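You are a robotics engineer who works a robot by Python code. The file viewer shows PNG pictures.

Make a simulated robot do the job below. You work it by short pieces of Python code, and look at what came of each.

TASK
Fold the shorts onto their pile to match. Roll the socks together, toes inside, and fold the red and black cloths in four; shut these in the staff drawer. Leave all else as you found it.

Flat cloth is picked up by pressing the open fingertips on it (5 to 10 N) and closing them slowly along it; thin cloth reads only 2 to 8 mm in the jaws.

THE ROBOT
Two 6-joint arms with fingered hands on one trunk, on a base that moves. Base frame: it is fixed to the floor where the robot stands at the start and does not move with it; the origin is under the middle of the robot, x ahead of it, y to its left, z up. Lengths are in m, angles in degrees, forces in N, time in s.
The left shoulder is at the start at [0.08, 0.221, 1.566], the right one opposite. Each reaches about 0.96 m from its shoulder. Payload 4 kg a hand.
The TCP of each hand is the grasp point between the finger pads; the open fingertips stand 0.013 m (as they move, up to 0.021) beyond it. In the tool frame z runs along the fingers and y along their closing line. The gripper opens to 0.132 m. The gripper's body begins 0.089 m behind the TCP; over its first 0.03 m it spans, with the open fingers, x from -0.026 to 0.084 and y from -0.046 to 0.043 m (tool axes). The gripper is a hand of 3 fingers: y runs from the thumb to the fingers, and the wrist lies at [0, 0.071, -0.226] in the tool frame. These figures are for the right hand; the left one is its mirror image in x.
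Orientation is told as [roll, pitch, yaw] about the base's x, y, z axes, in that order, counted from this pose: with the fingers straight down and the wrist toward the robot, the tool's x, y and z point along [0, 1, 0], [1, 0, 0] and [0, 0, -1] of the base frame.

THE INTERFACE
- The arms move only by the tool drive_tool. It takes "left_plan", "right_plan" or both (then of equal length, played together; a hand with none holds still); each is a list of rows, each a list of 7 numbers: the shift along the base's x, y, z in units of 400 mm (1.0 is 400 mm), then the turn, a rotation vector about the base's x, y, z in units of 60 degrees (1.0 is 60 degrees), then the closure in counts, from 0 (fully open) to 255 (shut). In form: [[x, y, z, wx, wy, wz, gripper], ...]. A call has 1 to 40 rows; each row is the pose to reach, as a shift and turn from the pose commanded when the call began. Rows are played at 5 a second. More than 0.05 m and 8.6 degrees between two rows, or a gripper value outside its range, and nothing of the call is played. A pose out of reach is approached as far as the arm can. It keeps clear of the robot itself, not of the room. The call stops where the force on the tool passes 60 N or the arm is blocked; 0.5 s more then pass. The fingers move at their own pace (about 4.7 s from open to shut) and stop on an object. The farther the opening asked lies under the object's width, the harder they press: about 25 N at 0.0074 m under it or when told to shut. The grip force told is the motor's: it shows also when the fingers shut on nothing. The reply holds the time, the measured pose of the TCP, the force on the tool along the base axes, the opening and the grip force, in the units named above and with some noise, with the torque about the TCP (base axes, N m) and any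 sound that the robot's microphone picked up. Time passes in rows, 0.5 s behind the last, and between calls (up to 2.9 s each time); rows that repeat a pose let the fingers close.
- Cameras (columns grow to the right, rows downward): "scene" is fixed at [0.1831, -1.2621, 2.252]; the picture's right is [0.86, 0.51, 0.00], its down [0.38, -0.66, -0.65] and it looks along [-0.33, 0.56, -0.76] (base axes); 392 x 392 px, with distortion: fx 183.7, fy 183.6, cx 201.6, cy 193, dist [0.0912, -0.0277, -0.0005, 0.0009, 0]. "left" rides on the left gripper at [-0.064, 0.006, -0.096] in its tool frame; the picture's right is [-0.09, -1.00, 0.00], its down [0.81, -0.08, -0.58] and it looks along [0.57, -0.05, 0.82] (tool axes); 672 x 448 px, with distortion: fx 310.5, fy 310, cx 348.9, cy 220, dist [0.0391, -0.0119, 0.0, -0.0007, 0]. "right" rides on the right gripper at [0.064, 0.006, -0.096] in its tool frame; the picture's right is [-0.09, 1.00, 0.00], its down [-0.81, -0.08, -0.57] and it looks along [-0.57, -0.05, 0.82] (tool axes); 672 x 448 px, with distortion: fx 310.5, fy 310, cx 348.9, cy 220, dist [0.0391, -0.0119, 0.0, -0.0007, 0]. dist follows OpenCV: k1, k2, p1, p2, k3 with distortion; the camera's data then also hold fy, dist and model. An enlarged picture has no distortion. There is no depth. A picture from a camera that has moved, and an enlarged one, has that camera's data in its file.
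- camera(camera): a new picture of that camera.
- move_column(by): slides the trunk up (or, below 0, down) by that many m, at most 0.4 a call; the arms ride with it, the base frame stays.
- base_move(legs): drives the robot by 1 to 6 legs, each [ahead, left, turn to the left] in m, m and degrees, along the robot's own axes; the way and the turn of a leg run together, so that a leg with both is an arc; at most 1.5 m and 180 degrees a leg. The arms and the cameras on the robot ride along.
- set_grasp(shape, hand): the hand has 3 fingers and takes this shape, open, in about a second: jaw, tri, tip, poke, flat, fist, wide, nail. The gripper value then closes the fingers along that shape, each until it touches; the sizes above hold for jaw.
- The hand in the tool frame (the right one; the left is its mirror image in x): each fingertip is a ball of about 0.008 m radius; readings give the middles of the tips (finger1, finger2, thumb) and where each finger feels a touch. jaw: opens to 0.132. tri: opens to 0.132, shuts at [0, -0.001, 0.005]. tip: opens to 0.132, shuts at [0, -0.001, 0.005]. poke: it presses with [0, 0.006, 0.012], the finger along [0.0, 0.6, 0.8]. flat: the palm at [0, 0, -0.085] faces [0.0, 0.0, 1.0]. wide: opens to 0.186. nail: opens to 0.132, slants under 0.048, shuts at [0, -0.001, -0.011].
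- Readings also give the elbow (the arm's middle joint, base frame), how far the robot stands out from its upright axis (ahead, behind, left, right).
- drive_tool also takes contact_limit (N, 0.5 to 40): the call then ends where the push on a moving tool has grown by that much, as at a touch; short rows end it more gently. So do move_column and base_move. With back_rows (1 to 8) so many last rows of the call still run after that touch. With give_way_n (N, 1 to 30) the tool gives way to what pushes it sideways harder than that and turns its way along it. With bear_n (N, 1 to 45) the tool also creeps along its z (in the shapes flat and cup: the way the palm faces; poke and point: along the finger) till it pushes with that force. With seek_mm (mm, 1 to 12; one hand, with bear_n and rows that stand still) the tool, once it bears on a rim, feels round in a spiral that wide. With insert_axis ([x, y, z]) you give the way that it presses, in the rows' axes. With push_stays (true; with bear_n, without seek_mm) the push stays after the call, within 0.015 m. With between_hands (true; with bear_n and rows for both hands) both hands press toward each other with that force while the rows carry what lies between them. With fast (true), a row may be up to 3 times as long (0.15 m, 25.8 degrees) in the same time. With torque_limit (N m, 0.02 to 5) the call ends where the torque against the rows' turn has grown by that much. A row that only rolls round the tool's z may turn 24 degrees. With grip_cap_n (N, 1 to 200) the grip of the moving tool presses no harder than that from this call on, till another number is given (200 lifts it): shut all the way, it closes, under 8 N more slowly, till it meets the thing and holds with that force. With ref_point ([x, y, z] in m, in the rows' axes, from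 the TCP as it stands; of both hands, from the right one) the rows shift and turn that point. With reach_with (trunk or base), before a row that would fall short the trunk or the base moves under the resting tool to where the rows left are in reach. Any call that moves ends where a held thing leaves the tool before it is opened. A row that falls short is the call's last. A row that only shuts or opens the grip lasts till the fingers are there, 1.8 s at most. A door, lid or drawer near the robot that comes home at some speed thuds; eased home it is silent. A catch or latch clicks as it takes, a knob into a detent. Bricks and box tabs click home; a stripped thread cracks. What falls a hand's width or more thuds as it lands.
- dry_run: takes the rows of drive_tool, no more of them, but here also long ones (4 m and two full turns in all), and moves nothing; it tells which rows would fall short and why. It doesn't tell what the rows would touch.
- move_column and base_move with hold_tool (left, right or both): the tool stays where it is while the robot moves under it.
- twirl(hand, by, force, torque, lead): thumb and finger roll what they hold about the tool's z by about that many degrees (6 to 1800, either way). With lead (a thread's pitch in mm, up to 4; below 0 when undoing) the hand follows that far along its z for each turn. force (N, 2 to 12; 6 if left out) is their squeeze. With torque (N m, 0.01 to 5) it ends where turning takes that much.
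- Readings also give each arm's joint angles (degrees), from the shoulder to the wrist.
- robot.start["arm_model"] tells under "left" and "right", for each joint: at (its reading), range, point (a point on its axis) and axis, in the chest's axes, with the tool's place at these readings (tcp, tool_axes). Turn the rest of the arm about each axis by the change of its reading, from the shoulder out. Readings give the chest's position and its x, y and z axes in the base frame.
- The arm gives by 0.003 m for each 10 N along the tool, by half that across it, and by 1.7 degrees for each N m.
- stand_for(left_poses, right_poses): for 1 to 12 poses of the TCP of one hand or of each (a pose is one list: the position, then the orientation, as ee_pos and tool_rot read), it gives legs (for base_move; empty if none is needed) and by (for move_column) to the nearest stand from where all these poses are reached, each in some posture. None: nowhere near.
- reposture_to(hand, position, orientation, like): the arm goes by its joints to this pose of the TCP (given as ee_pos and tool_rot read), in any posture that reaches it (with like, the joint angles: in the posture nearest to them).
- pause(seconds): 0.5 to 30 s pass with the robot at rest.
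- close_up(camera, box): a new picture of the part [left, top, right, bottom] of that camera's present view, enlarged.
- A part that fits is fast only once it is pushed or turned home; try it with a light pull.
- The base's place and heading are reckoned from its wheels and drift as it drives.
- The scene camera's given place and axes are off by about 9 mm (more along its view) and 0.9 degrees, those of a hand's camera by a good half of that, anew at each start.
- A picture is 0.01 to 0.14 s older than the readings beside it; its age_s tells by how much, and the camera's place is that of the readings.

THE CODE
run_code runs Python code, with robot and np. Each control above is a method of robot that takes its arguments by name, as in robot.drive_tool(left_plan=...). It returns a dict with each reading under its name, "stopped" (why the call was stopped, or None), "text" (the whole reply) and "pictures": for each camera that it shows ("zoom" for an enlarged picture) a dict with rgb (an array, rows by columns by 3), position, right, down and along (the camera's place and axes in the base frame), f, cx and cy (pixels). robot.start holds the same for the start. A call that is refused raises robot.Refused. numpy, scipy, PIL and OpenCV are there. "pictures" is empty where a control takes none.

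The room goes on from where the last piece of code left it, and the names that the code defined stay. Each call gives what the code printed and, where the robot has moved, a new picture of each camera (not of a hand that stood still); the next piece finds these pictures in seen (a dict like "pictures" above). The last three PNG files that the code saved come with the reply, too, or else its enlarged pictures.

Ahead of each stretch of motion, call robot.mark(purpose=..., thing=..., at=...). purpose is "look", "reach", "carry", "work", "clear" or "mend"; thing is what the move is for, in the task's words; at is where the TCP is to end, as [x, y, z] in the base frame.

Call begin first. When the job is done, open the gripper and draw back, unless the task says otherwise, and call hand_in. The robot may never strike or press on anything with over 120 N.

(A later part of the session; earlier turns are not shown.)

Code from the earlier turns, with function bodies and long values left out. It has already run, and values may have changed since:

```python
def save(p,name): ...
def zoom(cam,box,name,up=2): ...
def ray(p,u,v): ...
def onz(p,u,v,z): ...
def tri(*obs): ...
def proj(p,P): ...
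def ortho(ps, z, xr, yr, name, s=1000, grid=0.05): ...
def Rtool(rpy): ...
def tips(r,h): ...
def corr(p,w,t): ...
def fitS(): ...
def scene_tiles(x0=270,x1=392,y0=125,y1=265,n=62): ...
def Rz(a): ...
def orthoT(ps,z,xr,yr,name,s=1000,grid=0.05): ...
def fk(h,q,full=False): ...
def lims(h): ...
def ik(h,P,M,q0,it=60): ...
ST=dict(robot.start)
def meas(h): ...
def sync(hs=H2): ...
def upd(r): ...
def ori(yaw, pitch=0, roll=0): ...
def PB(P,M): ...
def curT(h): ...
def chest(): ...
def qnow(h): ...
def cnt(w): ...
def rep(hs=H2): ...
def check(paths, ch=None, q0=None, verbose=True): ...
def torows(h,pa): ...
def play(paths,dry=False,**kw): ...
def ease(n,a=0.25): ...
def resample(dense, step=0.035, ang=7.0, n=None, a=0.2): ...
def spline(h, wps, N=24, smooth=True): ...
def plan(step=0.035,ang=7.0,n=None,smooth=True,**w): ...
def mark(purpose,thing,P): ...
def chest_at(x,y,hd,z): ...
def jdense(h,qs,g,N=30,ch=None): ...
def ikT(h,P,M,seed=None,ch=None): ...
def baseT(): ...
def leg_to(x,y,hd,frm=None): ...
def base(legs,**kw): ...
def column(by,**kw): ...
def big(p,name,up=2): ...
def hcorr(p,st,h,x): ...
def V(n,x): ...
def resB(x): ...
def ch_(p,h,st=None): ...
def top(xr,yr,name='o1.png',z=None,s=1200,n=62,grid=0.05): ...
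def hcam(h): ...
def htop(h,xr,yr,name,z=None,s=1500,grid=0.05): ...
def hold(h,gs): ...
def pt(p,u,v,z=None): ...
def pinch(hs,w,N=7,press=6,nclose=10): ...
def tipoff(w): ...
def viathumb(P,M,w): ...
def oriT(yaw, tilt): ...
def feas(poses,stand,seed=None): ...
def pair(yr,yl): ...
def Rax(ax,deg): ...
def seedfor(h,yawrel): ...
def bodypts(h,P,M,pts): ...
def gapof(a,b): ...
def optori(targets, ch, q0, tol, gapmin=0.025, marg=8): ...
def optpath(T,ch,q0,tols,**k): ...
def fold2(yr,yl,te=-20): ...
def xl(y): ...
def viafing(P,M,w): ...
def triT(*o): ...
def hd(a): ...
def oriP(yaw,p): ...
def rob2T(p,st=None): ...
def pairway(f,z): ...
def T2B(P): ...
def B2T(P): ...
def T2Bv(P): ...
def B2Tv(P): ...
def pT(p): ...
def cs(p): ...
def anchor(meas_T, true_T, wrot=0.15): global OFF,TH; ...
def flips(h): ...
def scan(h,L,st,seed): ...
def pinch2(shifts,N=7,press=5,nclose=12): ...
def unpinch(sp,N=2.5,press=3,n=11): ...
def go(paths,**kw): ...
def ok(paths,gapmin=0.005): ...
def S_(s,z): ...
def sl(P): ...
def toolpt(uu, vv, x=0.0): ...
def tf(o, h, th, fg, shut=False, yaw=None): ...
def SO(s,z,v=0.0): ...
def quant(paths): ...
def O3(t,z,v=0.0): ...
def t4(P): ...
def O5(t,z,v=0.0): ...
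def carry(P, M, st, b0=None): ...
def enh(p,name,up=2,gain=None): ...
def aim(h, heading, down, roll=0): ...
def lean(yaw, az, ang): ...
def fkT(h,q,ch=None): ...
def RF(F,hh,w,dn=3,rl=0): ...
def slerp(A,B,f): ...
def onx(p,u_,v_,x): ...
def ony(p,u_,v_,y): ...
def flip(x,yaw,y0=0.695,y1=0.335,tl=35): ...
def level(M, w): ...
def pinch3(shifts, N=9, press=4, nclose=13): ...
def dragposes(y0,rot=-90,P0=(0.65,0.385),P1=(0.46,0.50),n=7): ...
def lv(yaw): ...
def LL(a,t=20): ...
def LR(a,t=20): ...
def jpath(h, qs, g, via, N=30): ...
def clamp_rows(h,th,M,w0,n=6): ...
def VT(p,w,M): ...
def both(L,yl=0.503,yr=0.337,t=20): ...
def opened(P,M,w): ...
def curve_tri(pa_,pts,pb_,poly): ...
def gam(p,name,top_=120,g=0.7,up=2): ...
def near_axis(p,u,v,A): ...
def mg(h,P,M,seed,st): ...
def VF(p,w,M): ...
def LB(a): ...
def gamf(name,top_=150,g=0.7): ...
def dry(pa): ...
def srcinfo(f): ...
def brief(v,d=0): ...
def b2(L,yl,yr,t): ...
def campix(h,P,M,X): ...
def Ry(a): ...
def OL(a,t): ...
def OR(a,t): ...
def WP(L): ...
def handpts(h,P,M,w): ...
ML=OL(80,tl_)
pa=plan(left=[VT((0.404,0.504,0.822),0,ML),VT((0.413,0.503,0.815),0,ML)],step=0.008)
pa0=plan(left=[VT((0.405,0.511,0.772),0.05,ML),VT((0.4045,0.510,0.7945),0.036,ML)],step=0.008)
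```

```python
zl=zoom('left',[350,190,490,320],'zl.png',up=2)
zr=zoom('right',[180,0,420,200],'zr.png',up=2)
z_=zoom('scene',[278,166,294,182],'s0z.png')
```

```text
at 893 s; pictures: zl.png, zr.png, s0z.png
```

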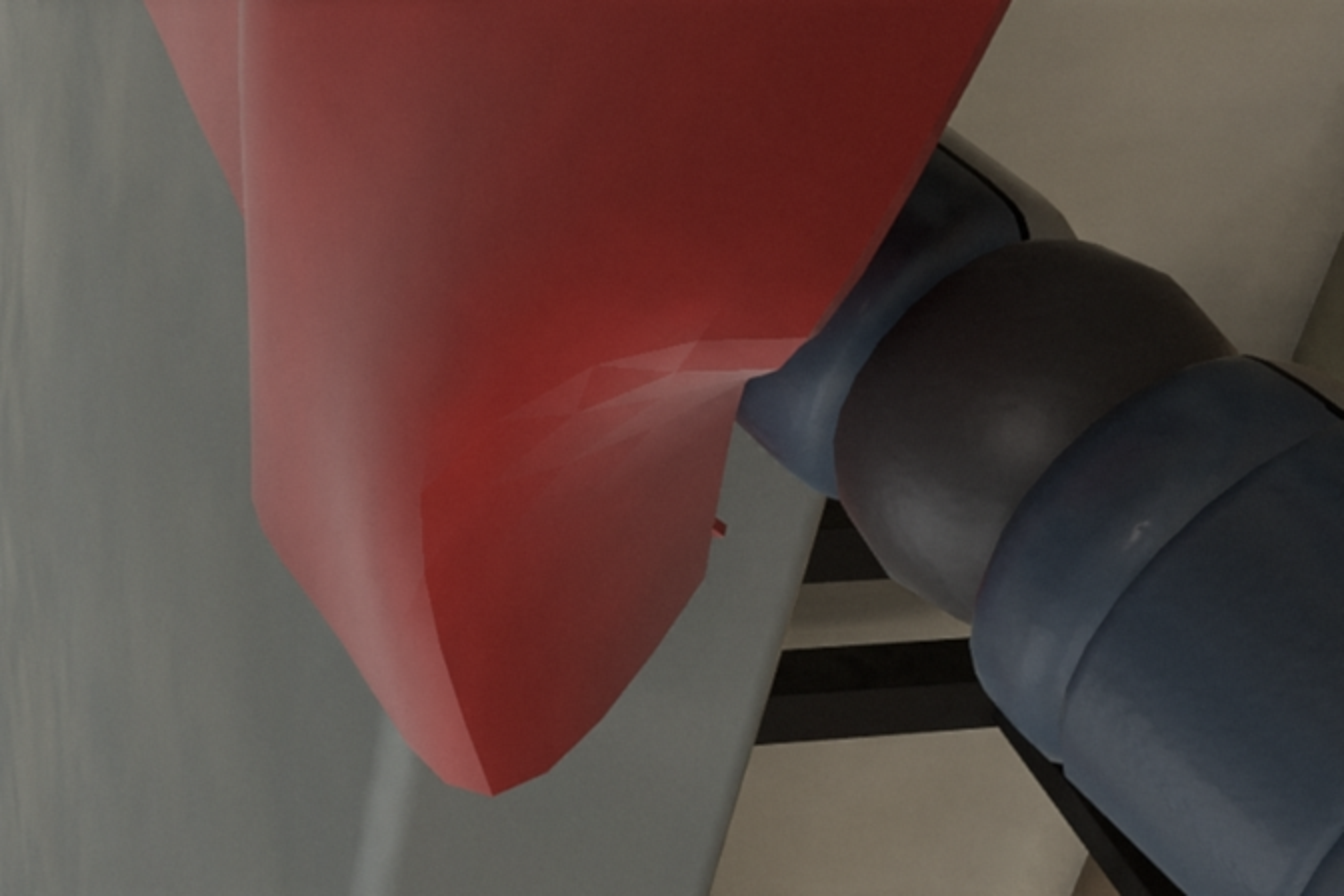

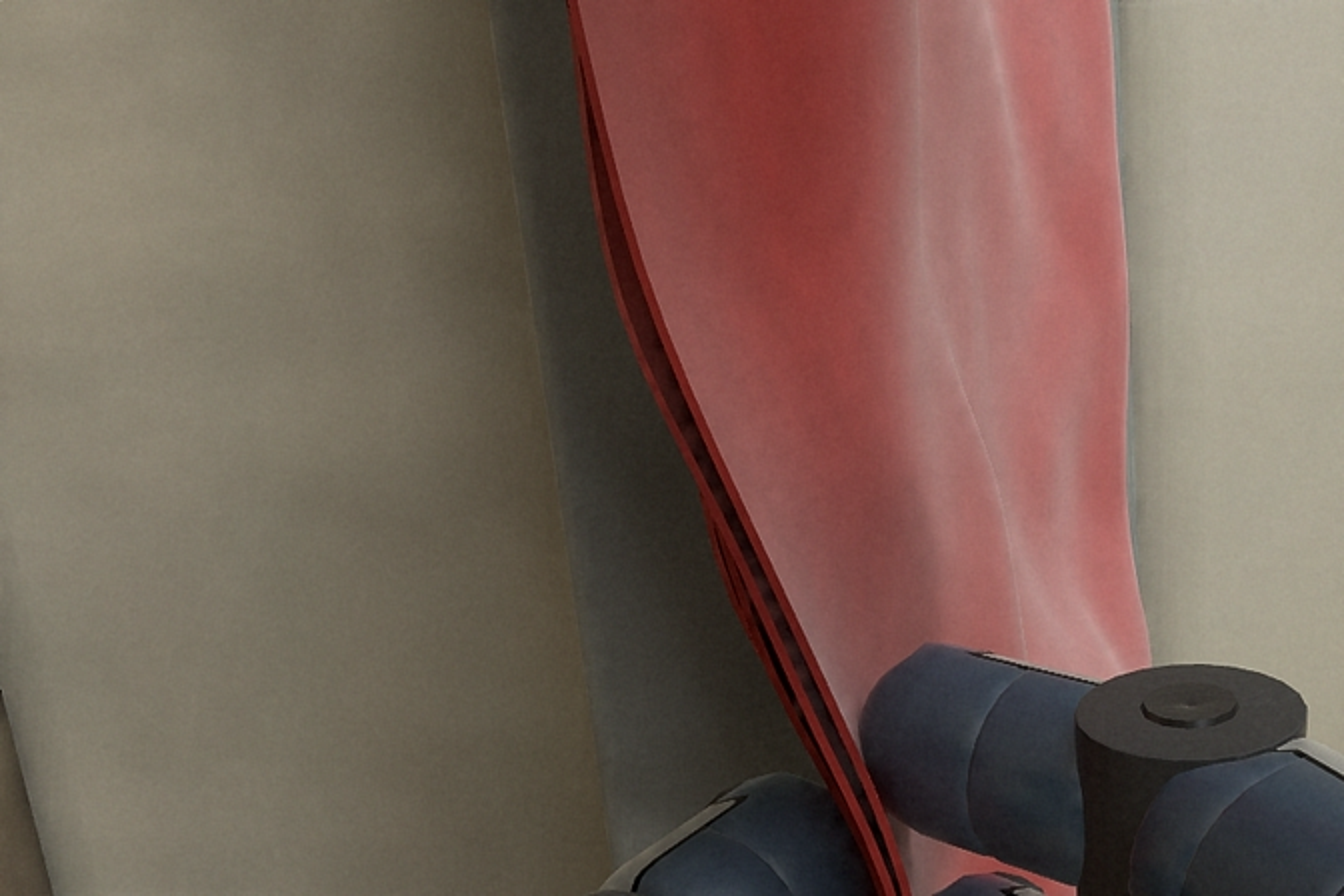

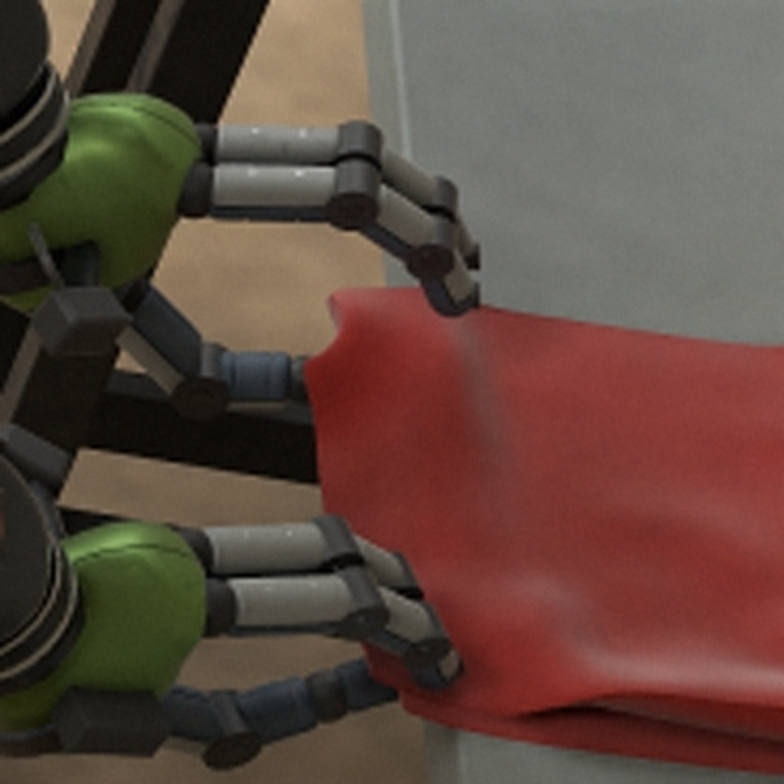

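```python
mark('reach','red cloth',np.array([0.397,0.514,0.828]))
pa0=plan(left=[VT((0.397,0.514,0.802),0.034,ML)],step=0.005)
r=go(pa0)
rep(['left']); print([B2T(p).round(4) for p in tips(ST,'left')])
zl=zoom('left',[300,150,520,350],'zl.png',up=2)
z_=zoom('scene',[276,164,296,184],'s0z.png')
```

```text
t 894.2 stopped: None base [-0.3032, 0.3728, 15.7] chest z 1.4401
  left T [0.398 0.515 0.828] rot [-5.0, -79.9, 15.6] F [5.1, -1.1, -0.4] open 0.0347 gf 0.1 q [-21.   -3.8  78.7 -16.  -37.   25.8]
[array([0.406, 0.503, 0.853]), array([0.408, 0.527, 0.853]), array([0.397, 0.515, 0.802])]
at 894 s; pictures: scene, left, zl.png, s0z.png
```

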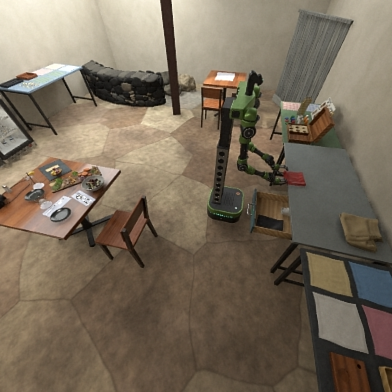

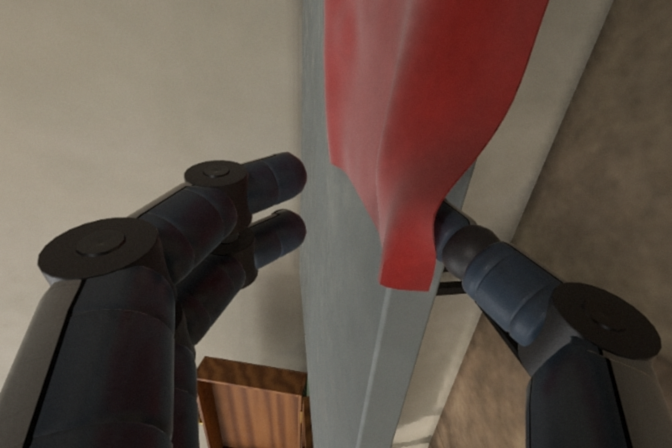

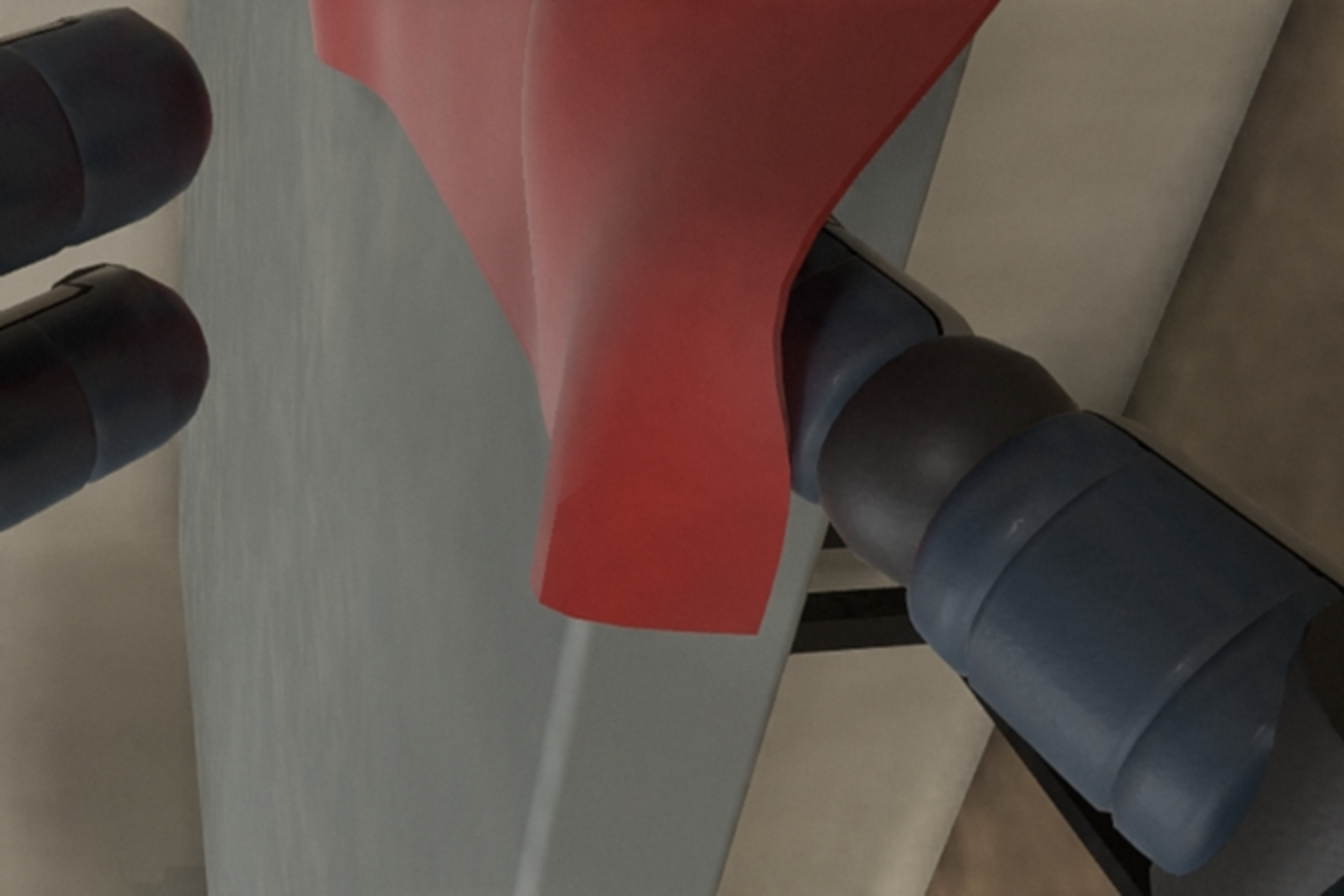

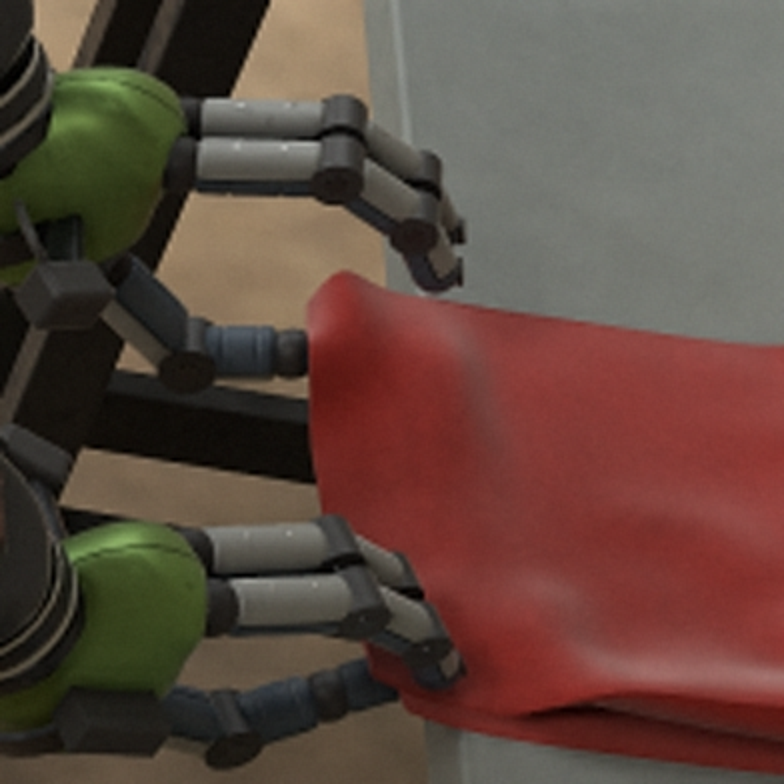

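```python
mark('reach','red cloth',np.array([0.399,0.515,0.81]))
r=play({'left':clamp_rows('left',np.array([0.399,0.5145,0.802]),ML,0.0345)})
rep()
zl0=zoom('left',[260,120,500,340],'zl0.png',up=1)
PL0,PR0=curT('left')[0],curT('right')[0]
print(PL0,PR0)
mark('carry','red cloth',np.array([0.41,0.513,0.87]))
pa=plan(left=[(np.array([0.404,0.513,0.835]),OL(78,5),255),(np.array([0.412,0.512,0.868]),OL(74,5),255)],
        right=[(np.array([0.407,0.357,0.833]),OR(78,20),255),(np.array([0.415,0.357,0.868]),OR(74,20),255)],step=0.014)
print(dry(pa))
r=go(pa)
rep()
z_=zoom('scene',[272,156,312,196],'s0z.png')
```

```text
t 896.4 stopped: None base [-0.3032, 0.3728, 15.7] chest z 1.4401
  left T [0.397 0.516 0.811] rot [-4.9, -79.9, 15.5] F [5.5, -1.2, -0.2] open 0.0 gf 25.0 q [-20.9  -2.9  74.7 -17.2 -34.   27.2]
  right T [0.4   0.357 0.806] rot [19.7, -80.1, 15.6] F [0.4, 0.5, 2.8] open 0.0 gf 24.8 q [-11.9  -2.4  72.6  14.4 -30.7 -15.9]
[0.397 0.515 0.811] [0.401 0.357 0.806]
True
t 898.3 stopped: None base [-0.3032, 0.3728, 15.7] chest z 1.4401
  left T [0.412 0.513 0.868] rot [-5.5, -73.9, 16.0] F [4.6, -1.5, -1.7] open 0.0 gf 24.8 q [-19.7  -2.7  88.1  -8.9 -52.3  18.6]
  right T [0.415 0.357 0.868] rot [19.6, -74.0, 15.6] F [0.6, 0.3, -0.2] open 0.0 gf 25.0 q [-11.1  -2.7  87.5  11.2 -50.9 -10.5]
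at 898 s; pictures: scene, right, left, zl0.png, s0z.png
```

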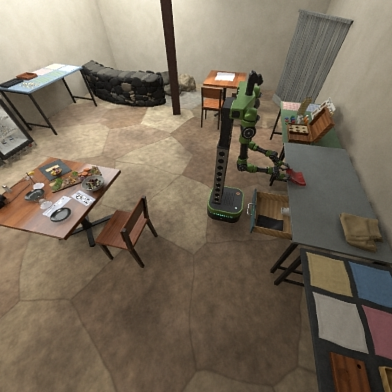

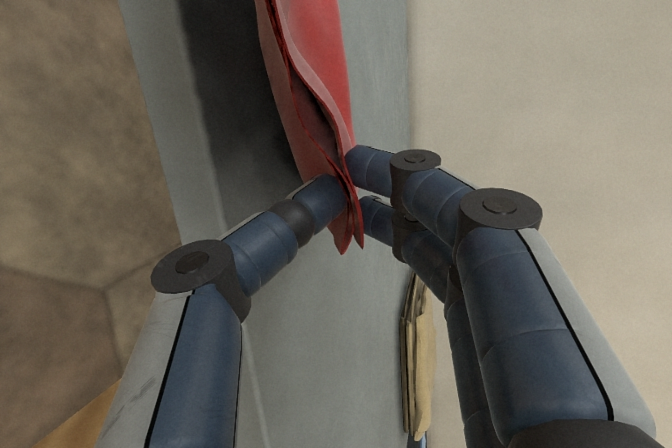

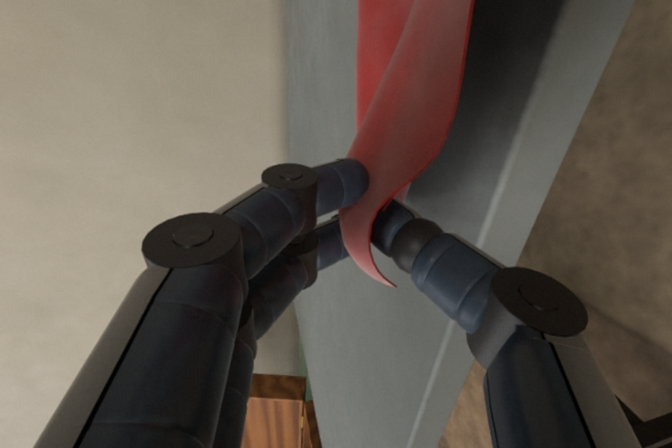

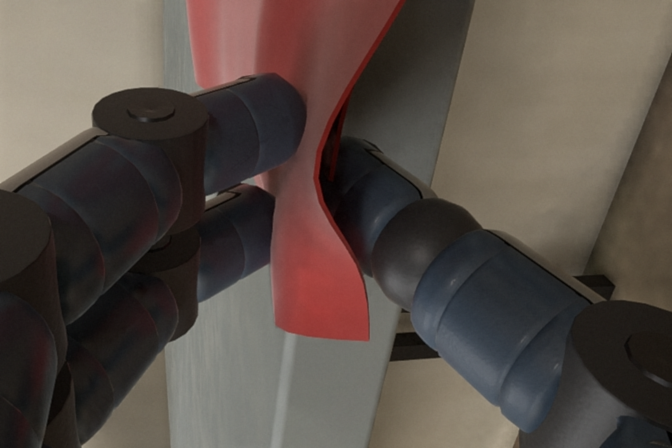

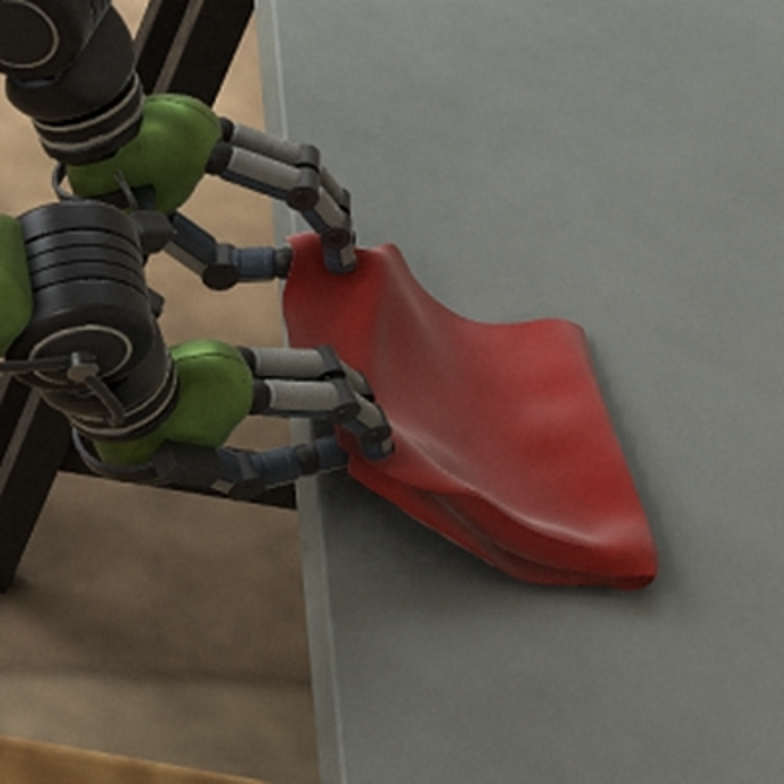

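```python
lay=[(0.36,1.03,58),(0.345,0.96,55),(0.345,0.90,52),(0.35,0.862,49),(0.325,0.832,44),(0.275,0.785,34),(0.235,0.742,23),(0.208,0.71,13),(0.192,0.684,6)]
yl,yr=0.150,-0.006
for bx in (-0.17,-0.205,-0.24,-0.27,-0.30):
    for cz in (1.32,1.38,1.44):
        st=(bx,0.069,0,cz)
        a=scan('left',[(np.array([x,yl,z]),OL(l,5)) for x,z,l in lay],st,qnow('left'))
        b=scan('right',[(np.array([x,yr,z]),OR(l,20)) for x,z,l in lay],st,qnow('right'))
        print(bx,cz,a,b)
```

```text
-0.17 1.32 [-62, -10, 5, 8, 6, 3, -5, -28, -37] [-45, 0, 7, 10, 9, 5, 1, -14, -24]
-0.17 1.38 [0, 9, 15, 18, 17, 13, 8, 4, 3] [3, 11, 18, 20, 19, 15, 10, 6, 4]
-0.17 1.44 [11, 19, 26, 28, 27, 23, 18, 14, 13] [14, 22, 28, 30, 28, 25, 20, 16, 15]
-0.205 1.32 [-51, -5, 5, 8, 7, 3, -7, -29, -38] [-37, 1, 8, 10, 9, 5, 1, -16, -25]
-0.205 1.38 [1, 9, 16, 18, 17, 13, 8, 4, 3] [3, 11, 18, 20, 19, 15, 10, 6, 4]
-0.205 1.44 [12, 20, 26, 28, 27, 23, 18, 14, 14] [14, 21, 27, 30, 28, 24, 20, 16, 15]
-0.24 1.32 [-38, 0, 6, 9, 7, 3, -6, -27, -35] [-26, 2, 8, 11, 9, 5, 1, -15, -23]
-0.24 1.38 [3, 10, 16, 19, 17, 13, 8, 4, 4] [5, 12, 18, 20, 19, 15, 10, 6, 5]
-0.24 1.44 [13, 20, 26, 29, 27, 23, 19, 15, 16] [14, 22, 28, 30, 29, 24, 20, 17, 17]
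-0.27 1.32 [-26, 1, 7, 10, 8, 4, -2, -23, -30] [-16, 3, 9, 12, 10, 6, 1, -12, -19]
-0.27 1.38 [4, 11, 17, 20, 18, 13, 9, 5, 5] [6, 13, 19, 21, 20, 15, 11, 7, 6]
-0.27 1.44 [14, 21, 27, 30, 28, 24, 19, 17, 18] [15, 22, 28, 31, 29, 25, 21, 18, 20]
-0.3 1.32 [-14, 3, 9, 12, 10, 5, 0, -16, -21] [-4, 5, 11, 13, 11, 7, 2, -6, -11]
-0.3 1.38 [6, 12, 18, 21, 19, 15, 10, 7, 7] [8, 14, 20, 23, 21, 16, 12, 8, 8]
-0.3 1.44 [15, 22, 28, 31, 29, 25, 21, 19, 23] [17, 23, 29, 32, 31, 26, 22, 21, 25]
at 898 s; pictures: none, as the robot has not moved
```

```python
mark('carry','red cloth',np.array([0.36,0.513,1.035]))
up=[(0.43,0.93,68),(0.43,0.995,63),(0.405,1.03,60),(0.36,1.035,58)]
pa=plan(left=[(np.array([x,0.5125,z]),OL(l,5),255) for x,z,l in up],right=[(np.array([x,0.357,z]),OR(l,20),255) for x,z,l in up],step=0.02)
print(len(pa['left']),dry(pa))
r=go(pa)
rep()
z_=zoom('scene',[266,146,316,196],'s0z.png')
```

```text
14 True
t 901.8 stopped: None base [-0.3032, 0.3728, 15.7] chest z 1.4401
  left T [0.361 0.513 1.035] rot [-5.1, -57.9, 15.7] F [5.1, -1.0, -1.1] open 0.0 gf 24.9 q [ -20.3    0.5  121.6   -2.5 -104.    15.4]
  right T [0.36  0.358 1.034] rot [19.5, -58.2, 15.7] F [1.3, 1.0, -0.1] open 0.0 gf 24.9 q [ -11.6   -1.   121.9   11.5 -101.5    0.8]
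at 902 s; pictures: scene, right, left, s0z.png
```

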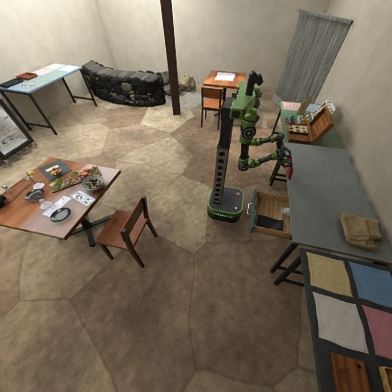

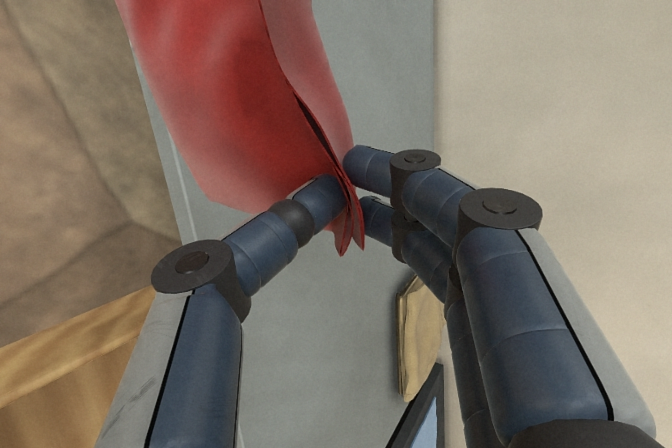

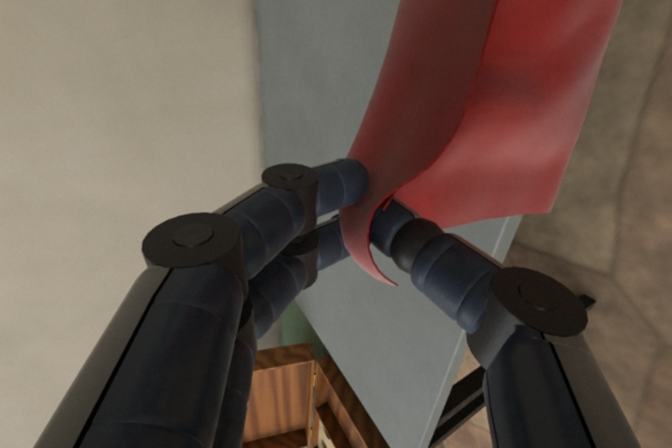

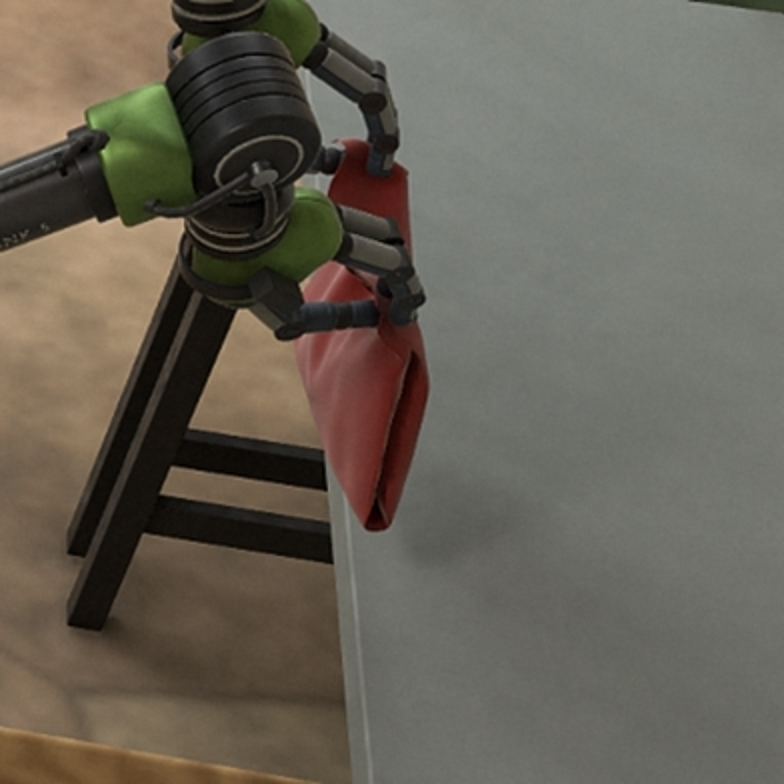

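```python
pr_=ch_(seen['right'],'right'); pl_=ch_(seen['left'],'left'); zs=cs(z_)
print('right-bottom',triT((pr_,208,203),(zs,372,529)))
for x in (0.36,0.37,0.38,0.39): print(x,'left-bottom',onx(pl_,551,212,x),' right-bottom',onx(pr_,208,203,x))
for z in (0.84,0.85,0.86): print(z,pt(pl_,551,212,z),pt(zs,372,529,z))
# table edge in both hand cameras
print('edge L',pt(pl_,470,325,0.801),pt(pl_,425,430,0.801),'edge R',pt(pr_,172,140,0.801),pt(pr_,200,260,0.801))
```

```text
right-bottom (array([0.407, 0.336, 0.861]), [0.0028, 0.0028])
0.36 left-bottom [0.36  0.546 0.876]  right-bottom [0.36  0.349 0.934]
0.37 left-bottom [0.37  0.557 0.848]  right-bottom [0.37  0.346 0.917]
0.38 left-bottom [0.38  0.569 0.819]  right-bottom [0.38  0.343 0.901]
0.39 left-bottom [0.39  0.58  0.791]  right-bottom [0.39  0.34  0.884]
0.84 [0.373 0.56  0.84 ] [0.418 0.362 0.84 ]
0.85 [0.369 0.556 0.85 ] [0.414 0.35  0.85 ]
0.86 [0.366 0.552 0.86 ] [0.41  0.339 0.86 ]
edge L [0.413 0.748 0.801] [0.416 0.995 0.801] edge R [0.418 0.389 0.801] [0.418 0.271 0.801]
at 902 s; pictures: none, as the robot has not moved
```

```python
mark('carry','red cloth',np.array([0.36,0.146,1.035]))
r=base([leg_to(-0.21,0.066,0)])
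rep()
z_=zoom('scene',[244,180,309,245],'s0z.png')
```

```text
base T [-0.208  0.066  0.062] None
t 904.4 stopped: None base [-0.2083, 0.0181, 15.5] chest z 1.4401
  left T [0.355 0.148 1.034] rot [-5.3, -57.9, 15.6] F [3.9, -1.6, -0.6] open 0.0 gf 25.0 q [ -20.2    0.3  121.7   -2.5 -103.9   15.4]
  right T [ 0.354 -0.008  1.035] rot [19.3, -58.2, 15.5] F [0.6, 0.0, 0.3] open 0.0 gf 24.7 q [ -11.6   -1.1  122.    11.5 -101.5    0.8]
at 904 s; pictures: scene, right, left, s0z.png
```

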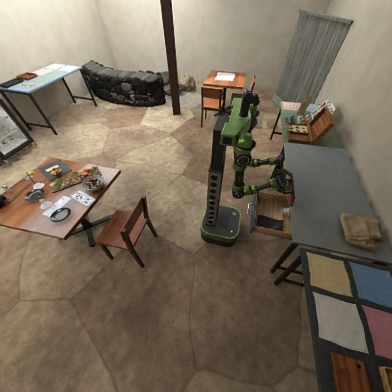

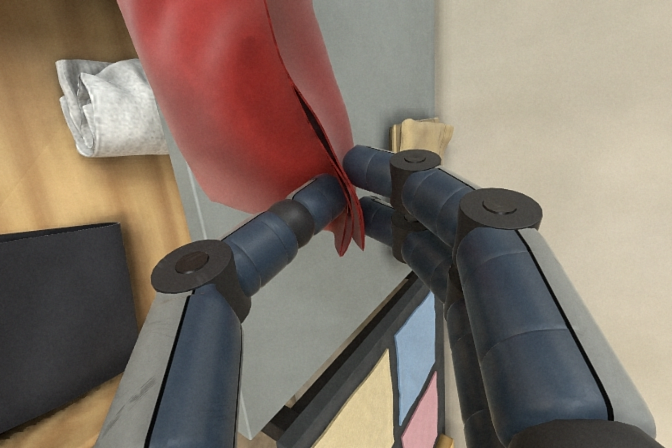

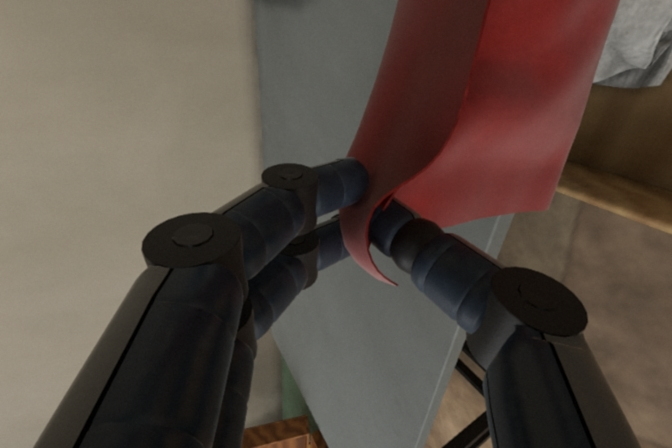

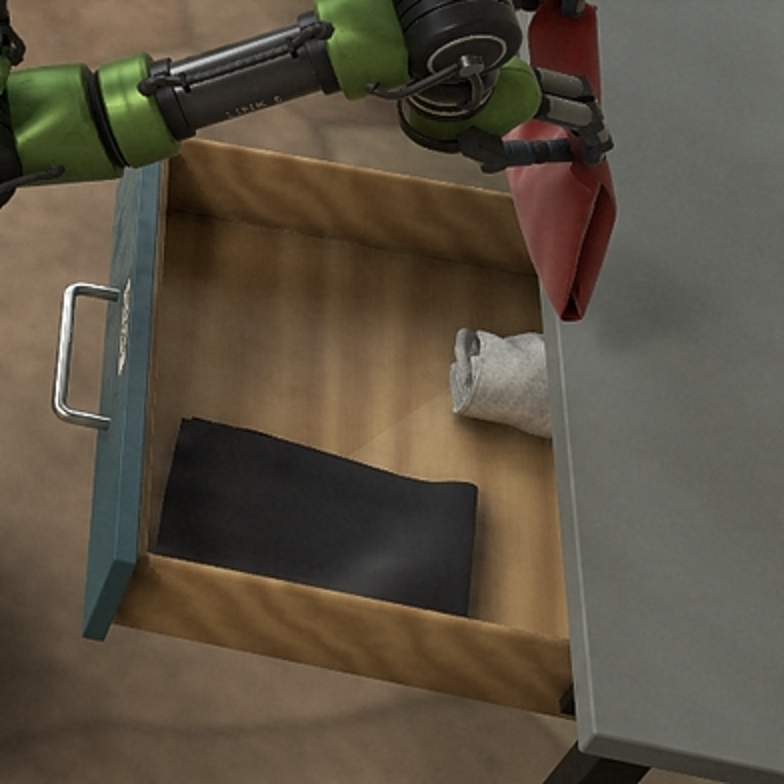

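```python
pr_=ch_(seen['right'],'right'); pl_=ch_(seen['left'],'left'); zs=cs(z_)
print('table edge L',pt(pl_,462,330,0.801),pt(pl_,425,425,0.801),'R',pt(pr_,178,150,0.801),pt(pr_,243,400,0.801))
print('left wall top inner (L)',pt(pl_,565,160,0.755),pt(pl_,670,190,0.755),' outer',pt(pl_,556,189,0.755),pt(pl_,670,229,0.755))
print('sock front (R)',pt(pr_,57,62,0.70),pt(pr_,82,155,0.675),pt(pr_,60,100,0.69))
print('black (R)',pt(pr_,120,223,0.67),pt(pr_,2,234,0.665))
print('scene: left wall top',pt(zs,190,140,0.755),pt(zs,510,197,0.755),' front inner top',pt(zs,168,160,0.755),pt(zs,148,552,0.755))
print('scene: black',pt(zs,183,419,0.665),pt(zs,477,485,0.668),' sock',pt(zs,452,412,0.675),pt(zs,462,330,0.71))
print('scene: table edge',pt(zs,556,280,0.801),pt(zs,592,735,0.801))
print('right-bottom',triT((pr_,208,203),(zs,568,319)))
gam(seen['left'],'lg.png',top_=170)
```

```text
table edge L [0.415 0.397 0.801] [0.416 0.617 0.801] R [0.416 0.014 0.801] [ 0.425 -0.284  0.801]
left wall top inner (L) [0.406 0.176 0.755] [0.329 0.174 0.755]  outer [0.402 0.204 0.755] [0.316 0.202 0.755]
sock front (R) [0.379 0.101 0.7  ] [0.382 0.017 0.675] [0.375 0.069 0.69 ]
black (R) [ 0.399 -0.064  0.67 ] [ 0.308 -0.049  0.665]
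scene: left wall top [0.13  0.194 0.755] [0.406 0.193 0.755]  front inner top [0.112 0.164 0.755] [ 0.116 -0.25   0.755]
scene: black [ 0.154 -0.048  0.665] [ 0.396 -0.059  0.668]  sock [0.376 0.007 0.675] [0.375 0.07  0.71 ]
scene: table edge [0.421 0.064 0.801] [ 0.419 -0.357  0.801]
right-bottom (array([ 0.401, -0.03 ,  0.861]), [0.0028, 0.0028])
at 904 s; pictures: lg.png
```

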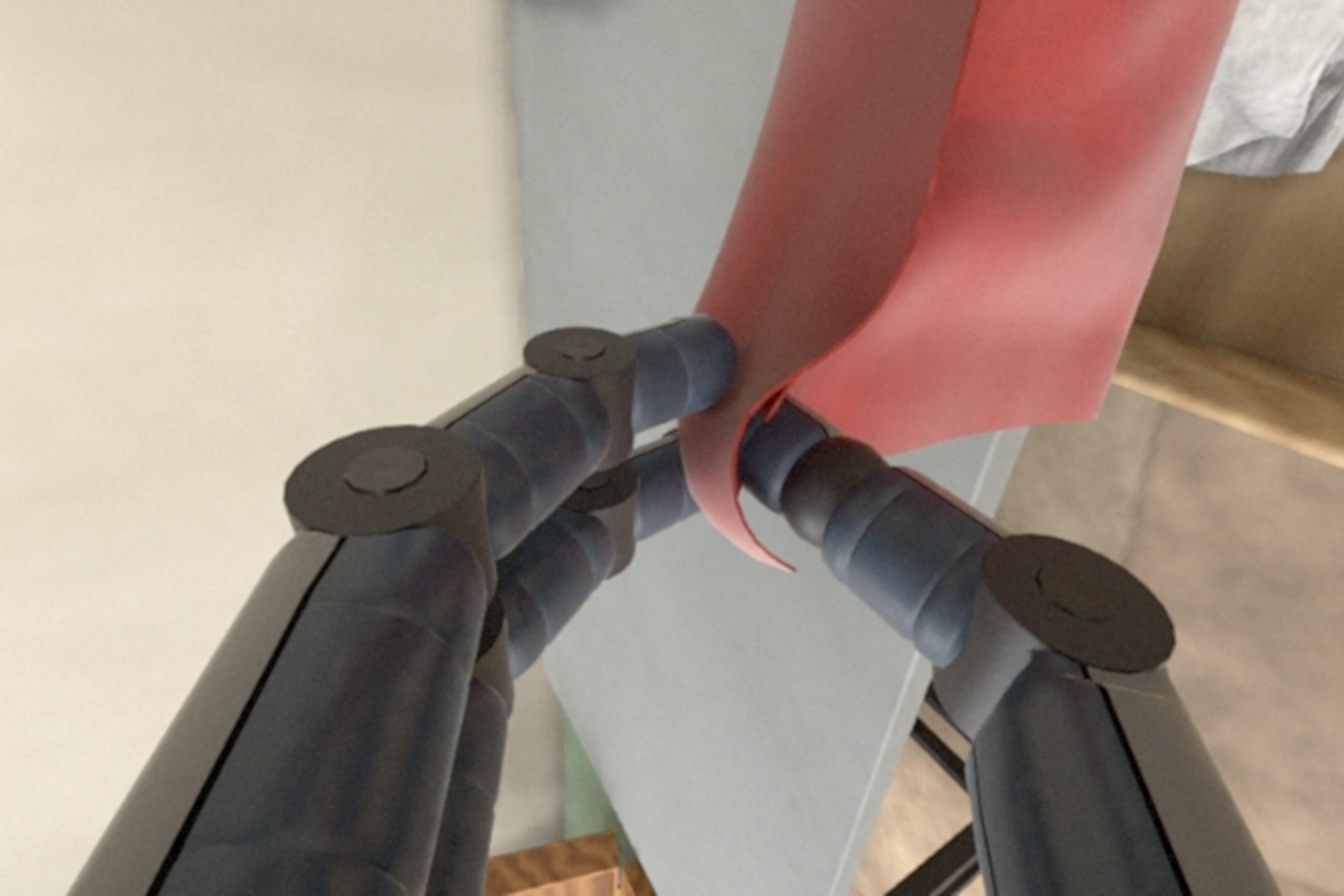

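```python
print('junction',pt(pl_,565,161,0.661),pt(pl_,670,190,0.661),' inner top',pt(pl_,557,185,0.755),pt(pl_,670,220,0.755))
yl,yr=0.137,-0.0185
def two(seq,g=255,**kw): return plan(left=[(np.array([x,yl,z]),OL(l,5),g) for x,z,l in seq],right=[(np.array([x,yr,z]),OR(l,20),g) for x,z,l in seq],**kw)
mark('carry','red cloth',np.array([0.33,yl,0.835]))
pa=two([(0.342,0.97,54),(0.338,0.905,49),(0.338,0.86,45),(0.326,0.835,42)],step=0.016)
print(len(pa['left']),dry(pa))
r=go(pa)
rep()
z_=zoom('scene',[248,186,304,242],'s0z.png')
```

```text
junction [0.441 0.199 0.661] [0.343 0.196 0.661]  inner top [0.403 0.2   0.755] [0.319 0.195 0.755]
16 True
t 908.3 stopped: None base [-0.2083, 0.0179, 15.5] chest z 1.4401
  left T [0.326 0.135 0.835] rot [-5.0, -42.0, 15.6] F [3.1, -1.6, -0.5] open 0.0 gf 25.4 q [-20.5  -0.5  94.4   2.9 -90.7  17.6]
  right T [ 0.326 -0.021  0.835] rot [20.0, -41.9, 15.4] F [0.9, 0.3, 0.4] open 0.0 gf 25.1 q [ -8.9  -2.1  94.5  15.  -89.8  -4.1]
at 908 s; pictures: scene, right, left, s0z.png
```

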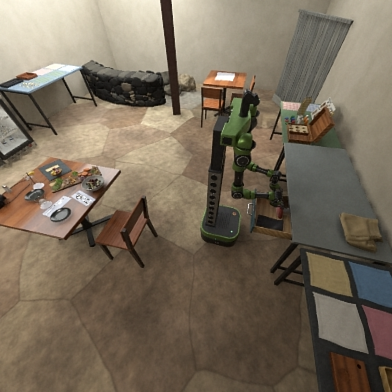

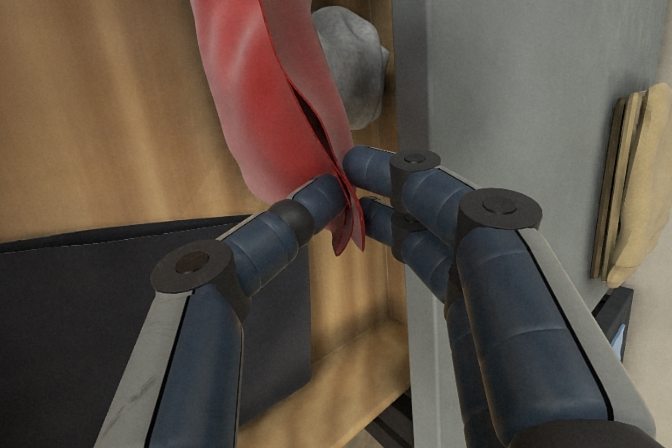

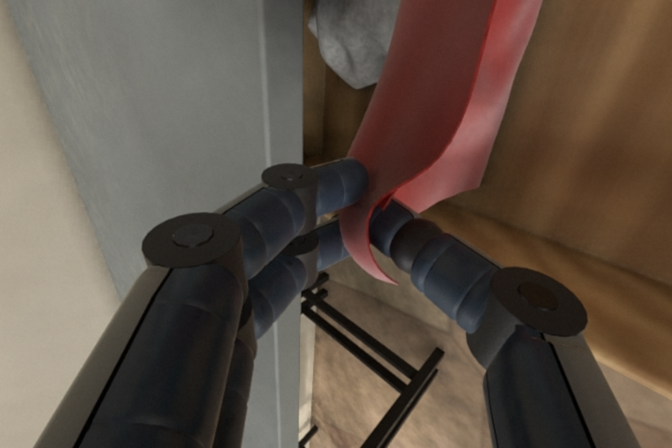

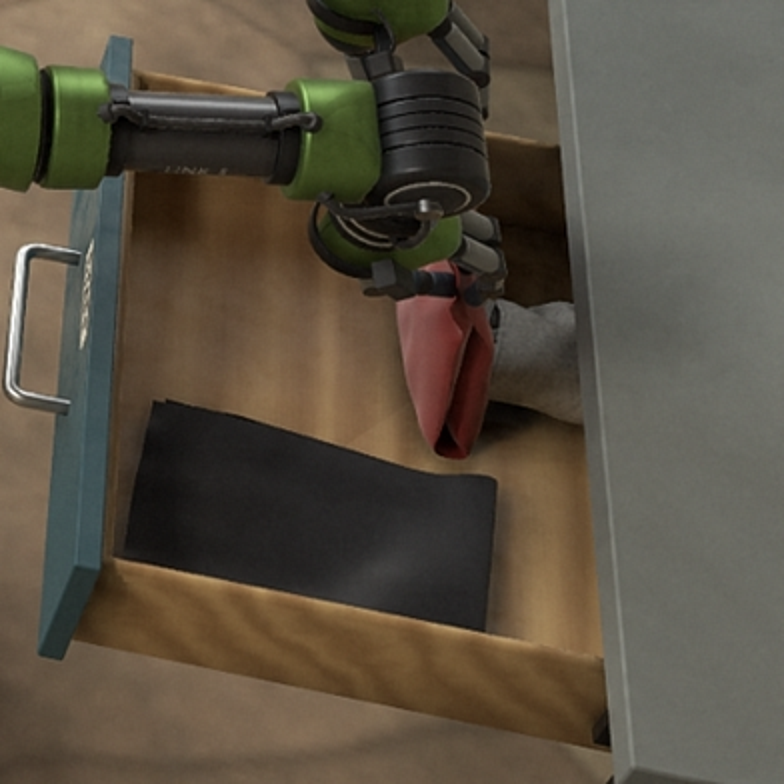

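```python
pr_=ch_(seen['right'],'right'); pl_=ch_(seen['left'],'left'); zs=cs(z_)
print('left-bottom',pt(pl_,480,187,0.663),' right-bottom',pt(pr_,258,200,0.665),pt(zs,452,459,0.663))
print('wall junction',pt(pl_,445,200,0.661),pt(pl_,670,288,0.661),'top outer',pt(pl_,670,380,0.755),pt(pl_,590,340,0.755))
print('front inner top (scene)',pt(zs,133,120,0.755),pt(zs,105,556,0.755),' panel inner top edge',pt(zs,132,40,0.768),pt(zs,100,568,0.768))
print('black near corner',pt(zs,155,402,0.665))
```

```text
left-bottom [0.335 0.174 0.663]  right-bottom [ 0.357 -0.045  0.665] [ 0.367 -0.046  0.663]
wall junction [0.36  0.197 0.661] [0.209 0.197 0.661] top outer [0.213 0.192 0.755] [0.241 0.193 0.755]
front inner top (scene) [0.11  0.144 0.755] [ 0.11  -0.251  0.755]  panel inner top edge [0.103 0.215 0.768] [ 0.105 -0.27   0.768]
black near corner [ 0.155 -0.048  0.665]
at 908 s; pictures: none, as the robot has not moved
```

```python
def two2(seq,g=255,**kw): return plan(left=[(np.array([xl,yl-0.001,z]),OL(l,5),g) for xl,xr,z,l in seq],right=[(np.array([xr,yr,z]),OR(l,20),g) for xl,xr,z,l in seq],**kw)
mark('carry','red cloth',np.array([0.27,yl,0.775]))
pa=two2([(0.340,0.333,0.848,43),(0.364,0.346,0.850,44),(0.366,0.346,0.836,43),(0.342,0.328,0.818,40),(0.305,0.295,0.793,35),(0.275,0.268,0.768,29)],step=0.012)
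print(len(pa['left']),dry(pa))
r=go(pa)
rep()
z_=zoom('scene',[248,186,304,242],'s0z.png')
```

```text
18 True
t 912.5 stopped: None base [-0.2082, 0.0179, 15.5] chest z 1.4401
  left T [0.274 0.134 0.768] rot [-4.8, -29.0, 15.5] F [1.5, -1.6, -0.9] open 0.0 gf 25.2 q [-20.7   0.4  85.    7.4 -94.3  18.1]
  right T [ 0.267 -0.021  0.768] rot [20.1, -29.0, 15.3] F [0.7, 0.4, 0.6] open 0.0 gf 24.9 q [ -9.1  -2.5  86.2  17.1 -93.6  -2.7]
at 912 s; pictures: scene, right, left, s0z.png
```

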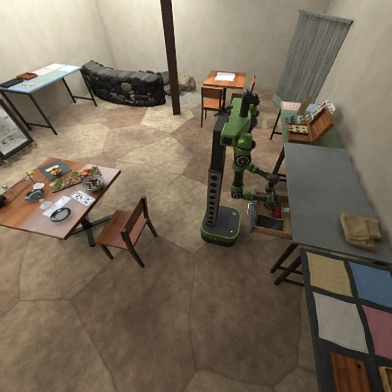

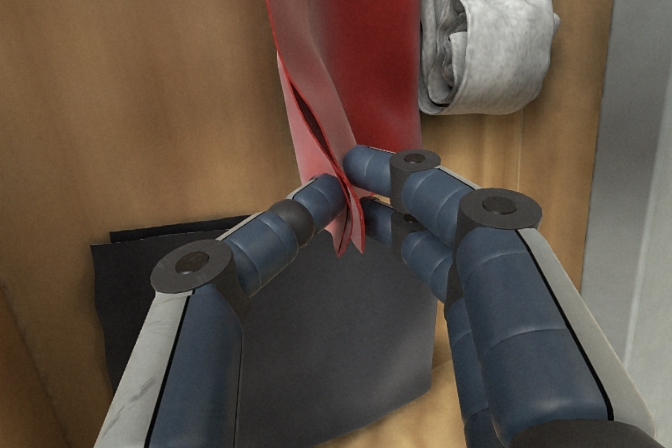

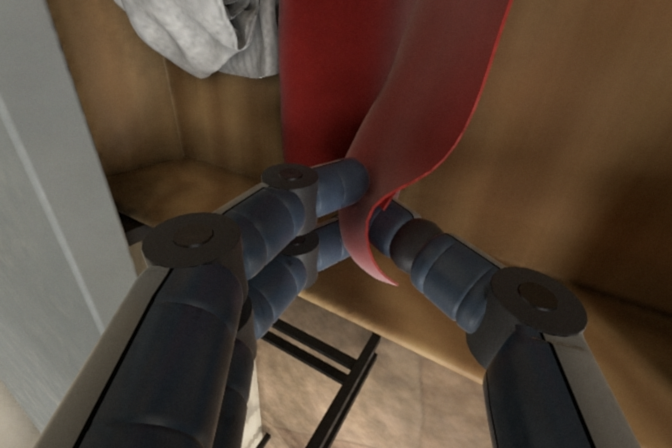

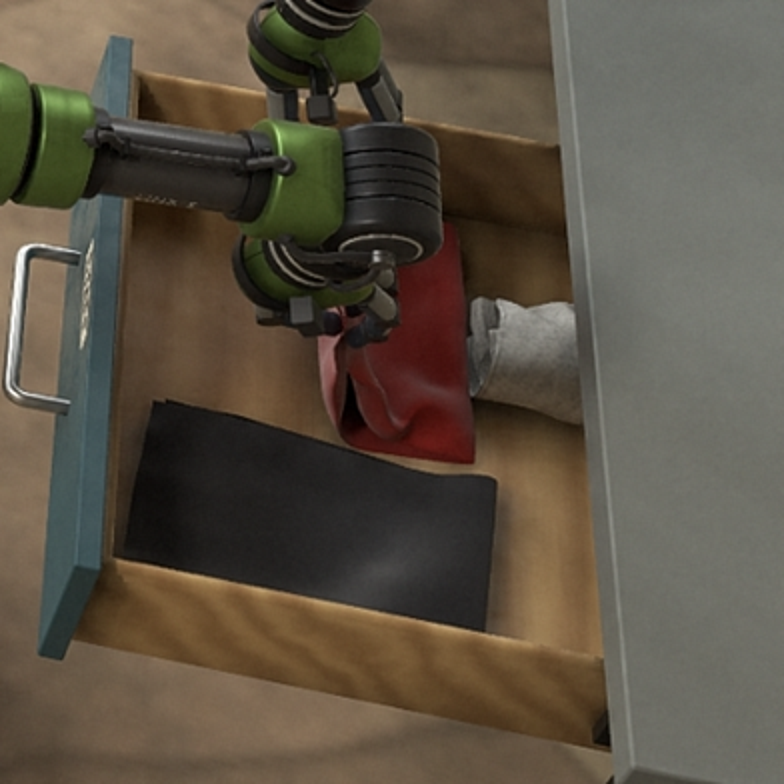

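```python
pr_=ch_(seen['right'],'right'); pl_=ch_(seen['left'],'left'); zs=cs(z_)
print('R front junction',pt(pr_,3,285,0.661),pt(pr_,62,410,0.661),' black hem',pt(pr_,92,245,0.665))
print('fold',pt(pr_,421,140,0.667),pt(pl_,285,150,0.667),pt(zs,474,460,0.665),pt(zs,458,228,0.665))
gam(seen['left'],'lg.png',top_=110); gam(seen['right'],'rg.png',top_=170)
```

```text
R front junction [ 0.12  -0.057  0.661] [ 0.123 -0.137  0.661]  black hem [ 0.159 -0.044  0.665]
fold [ 0.385 -0.007  0.667] [0.387 0.16  0.667] [ 0.382 -0.044  0.665] [0.378 0.176 0.665]
at 912 s; pictures: lg.png, rg.png
```

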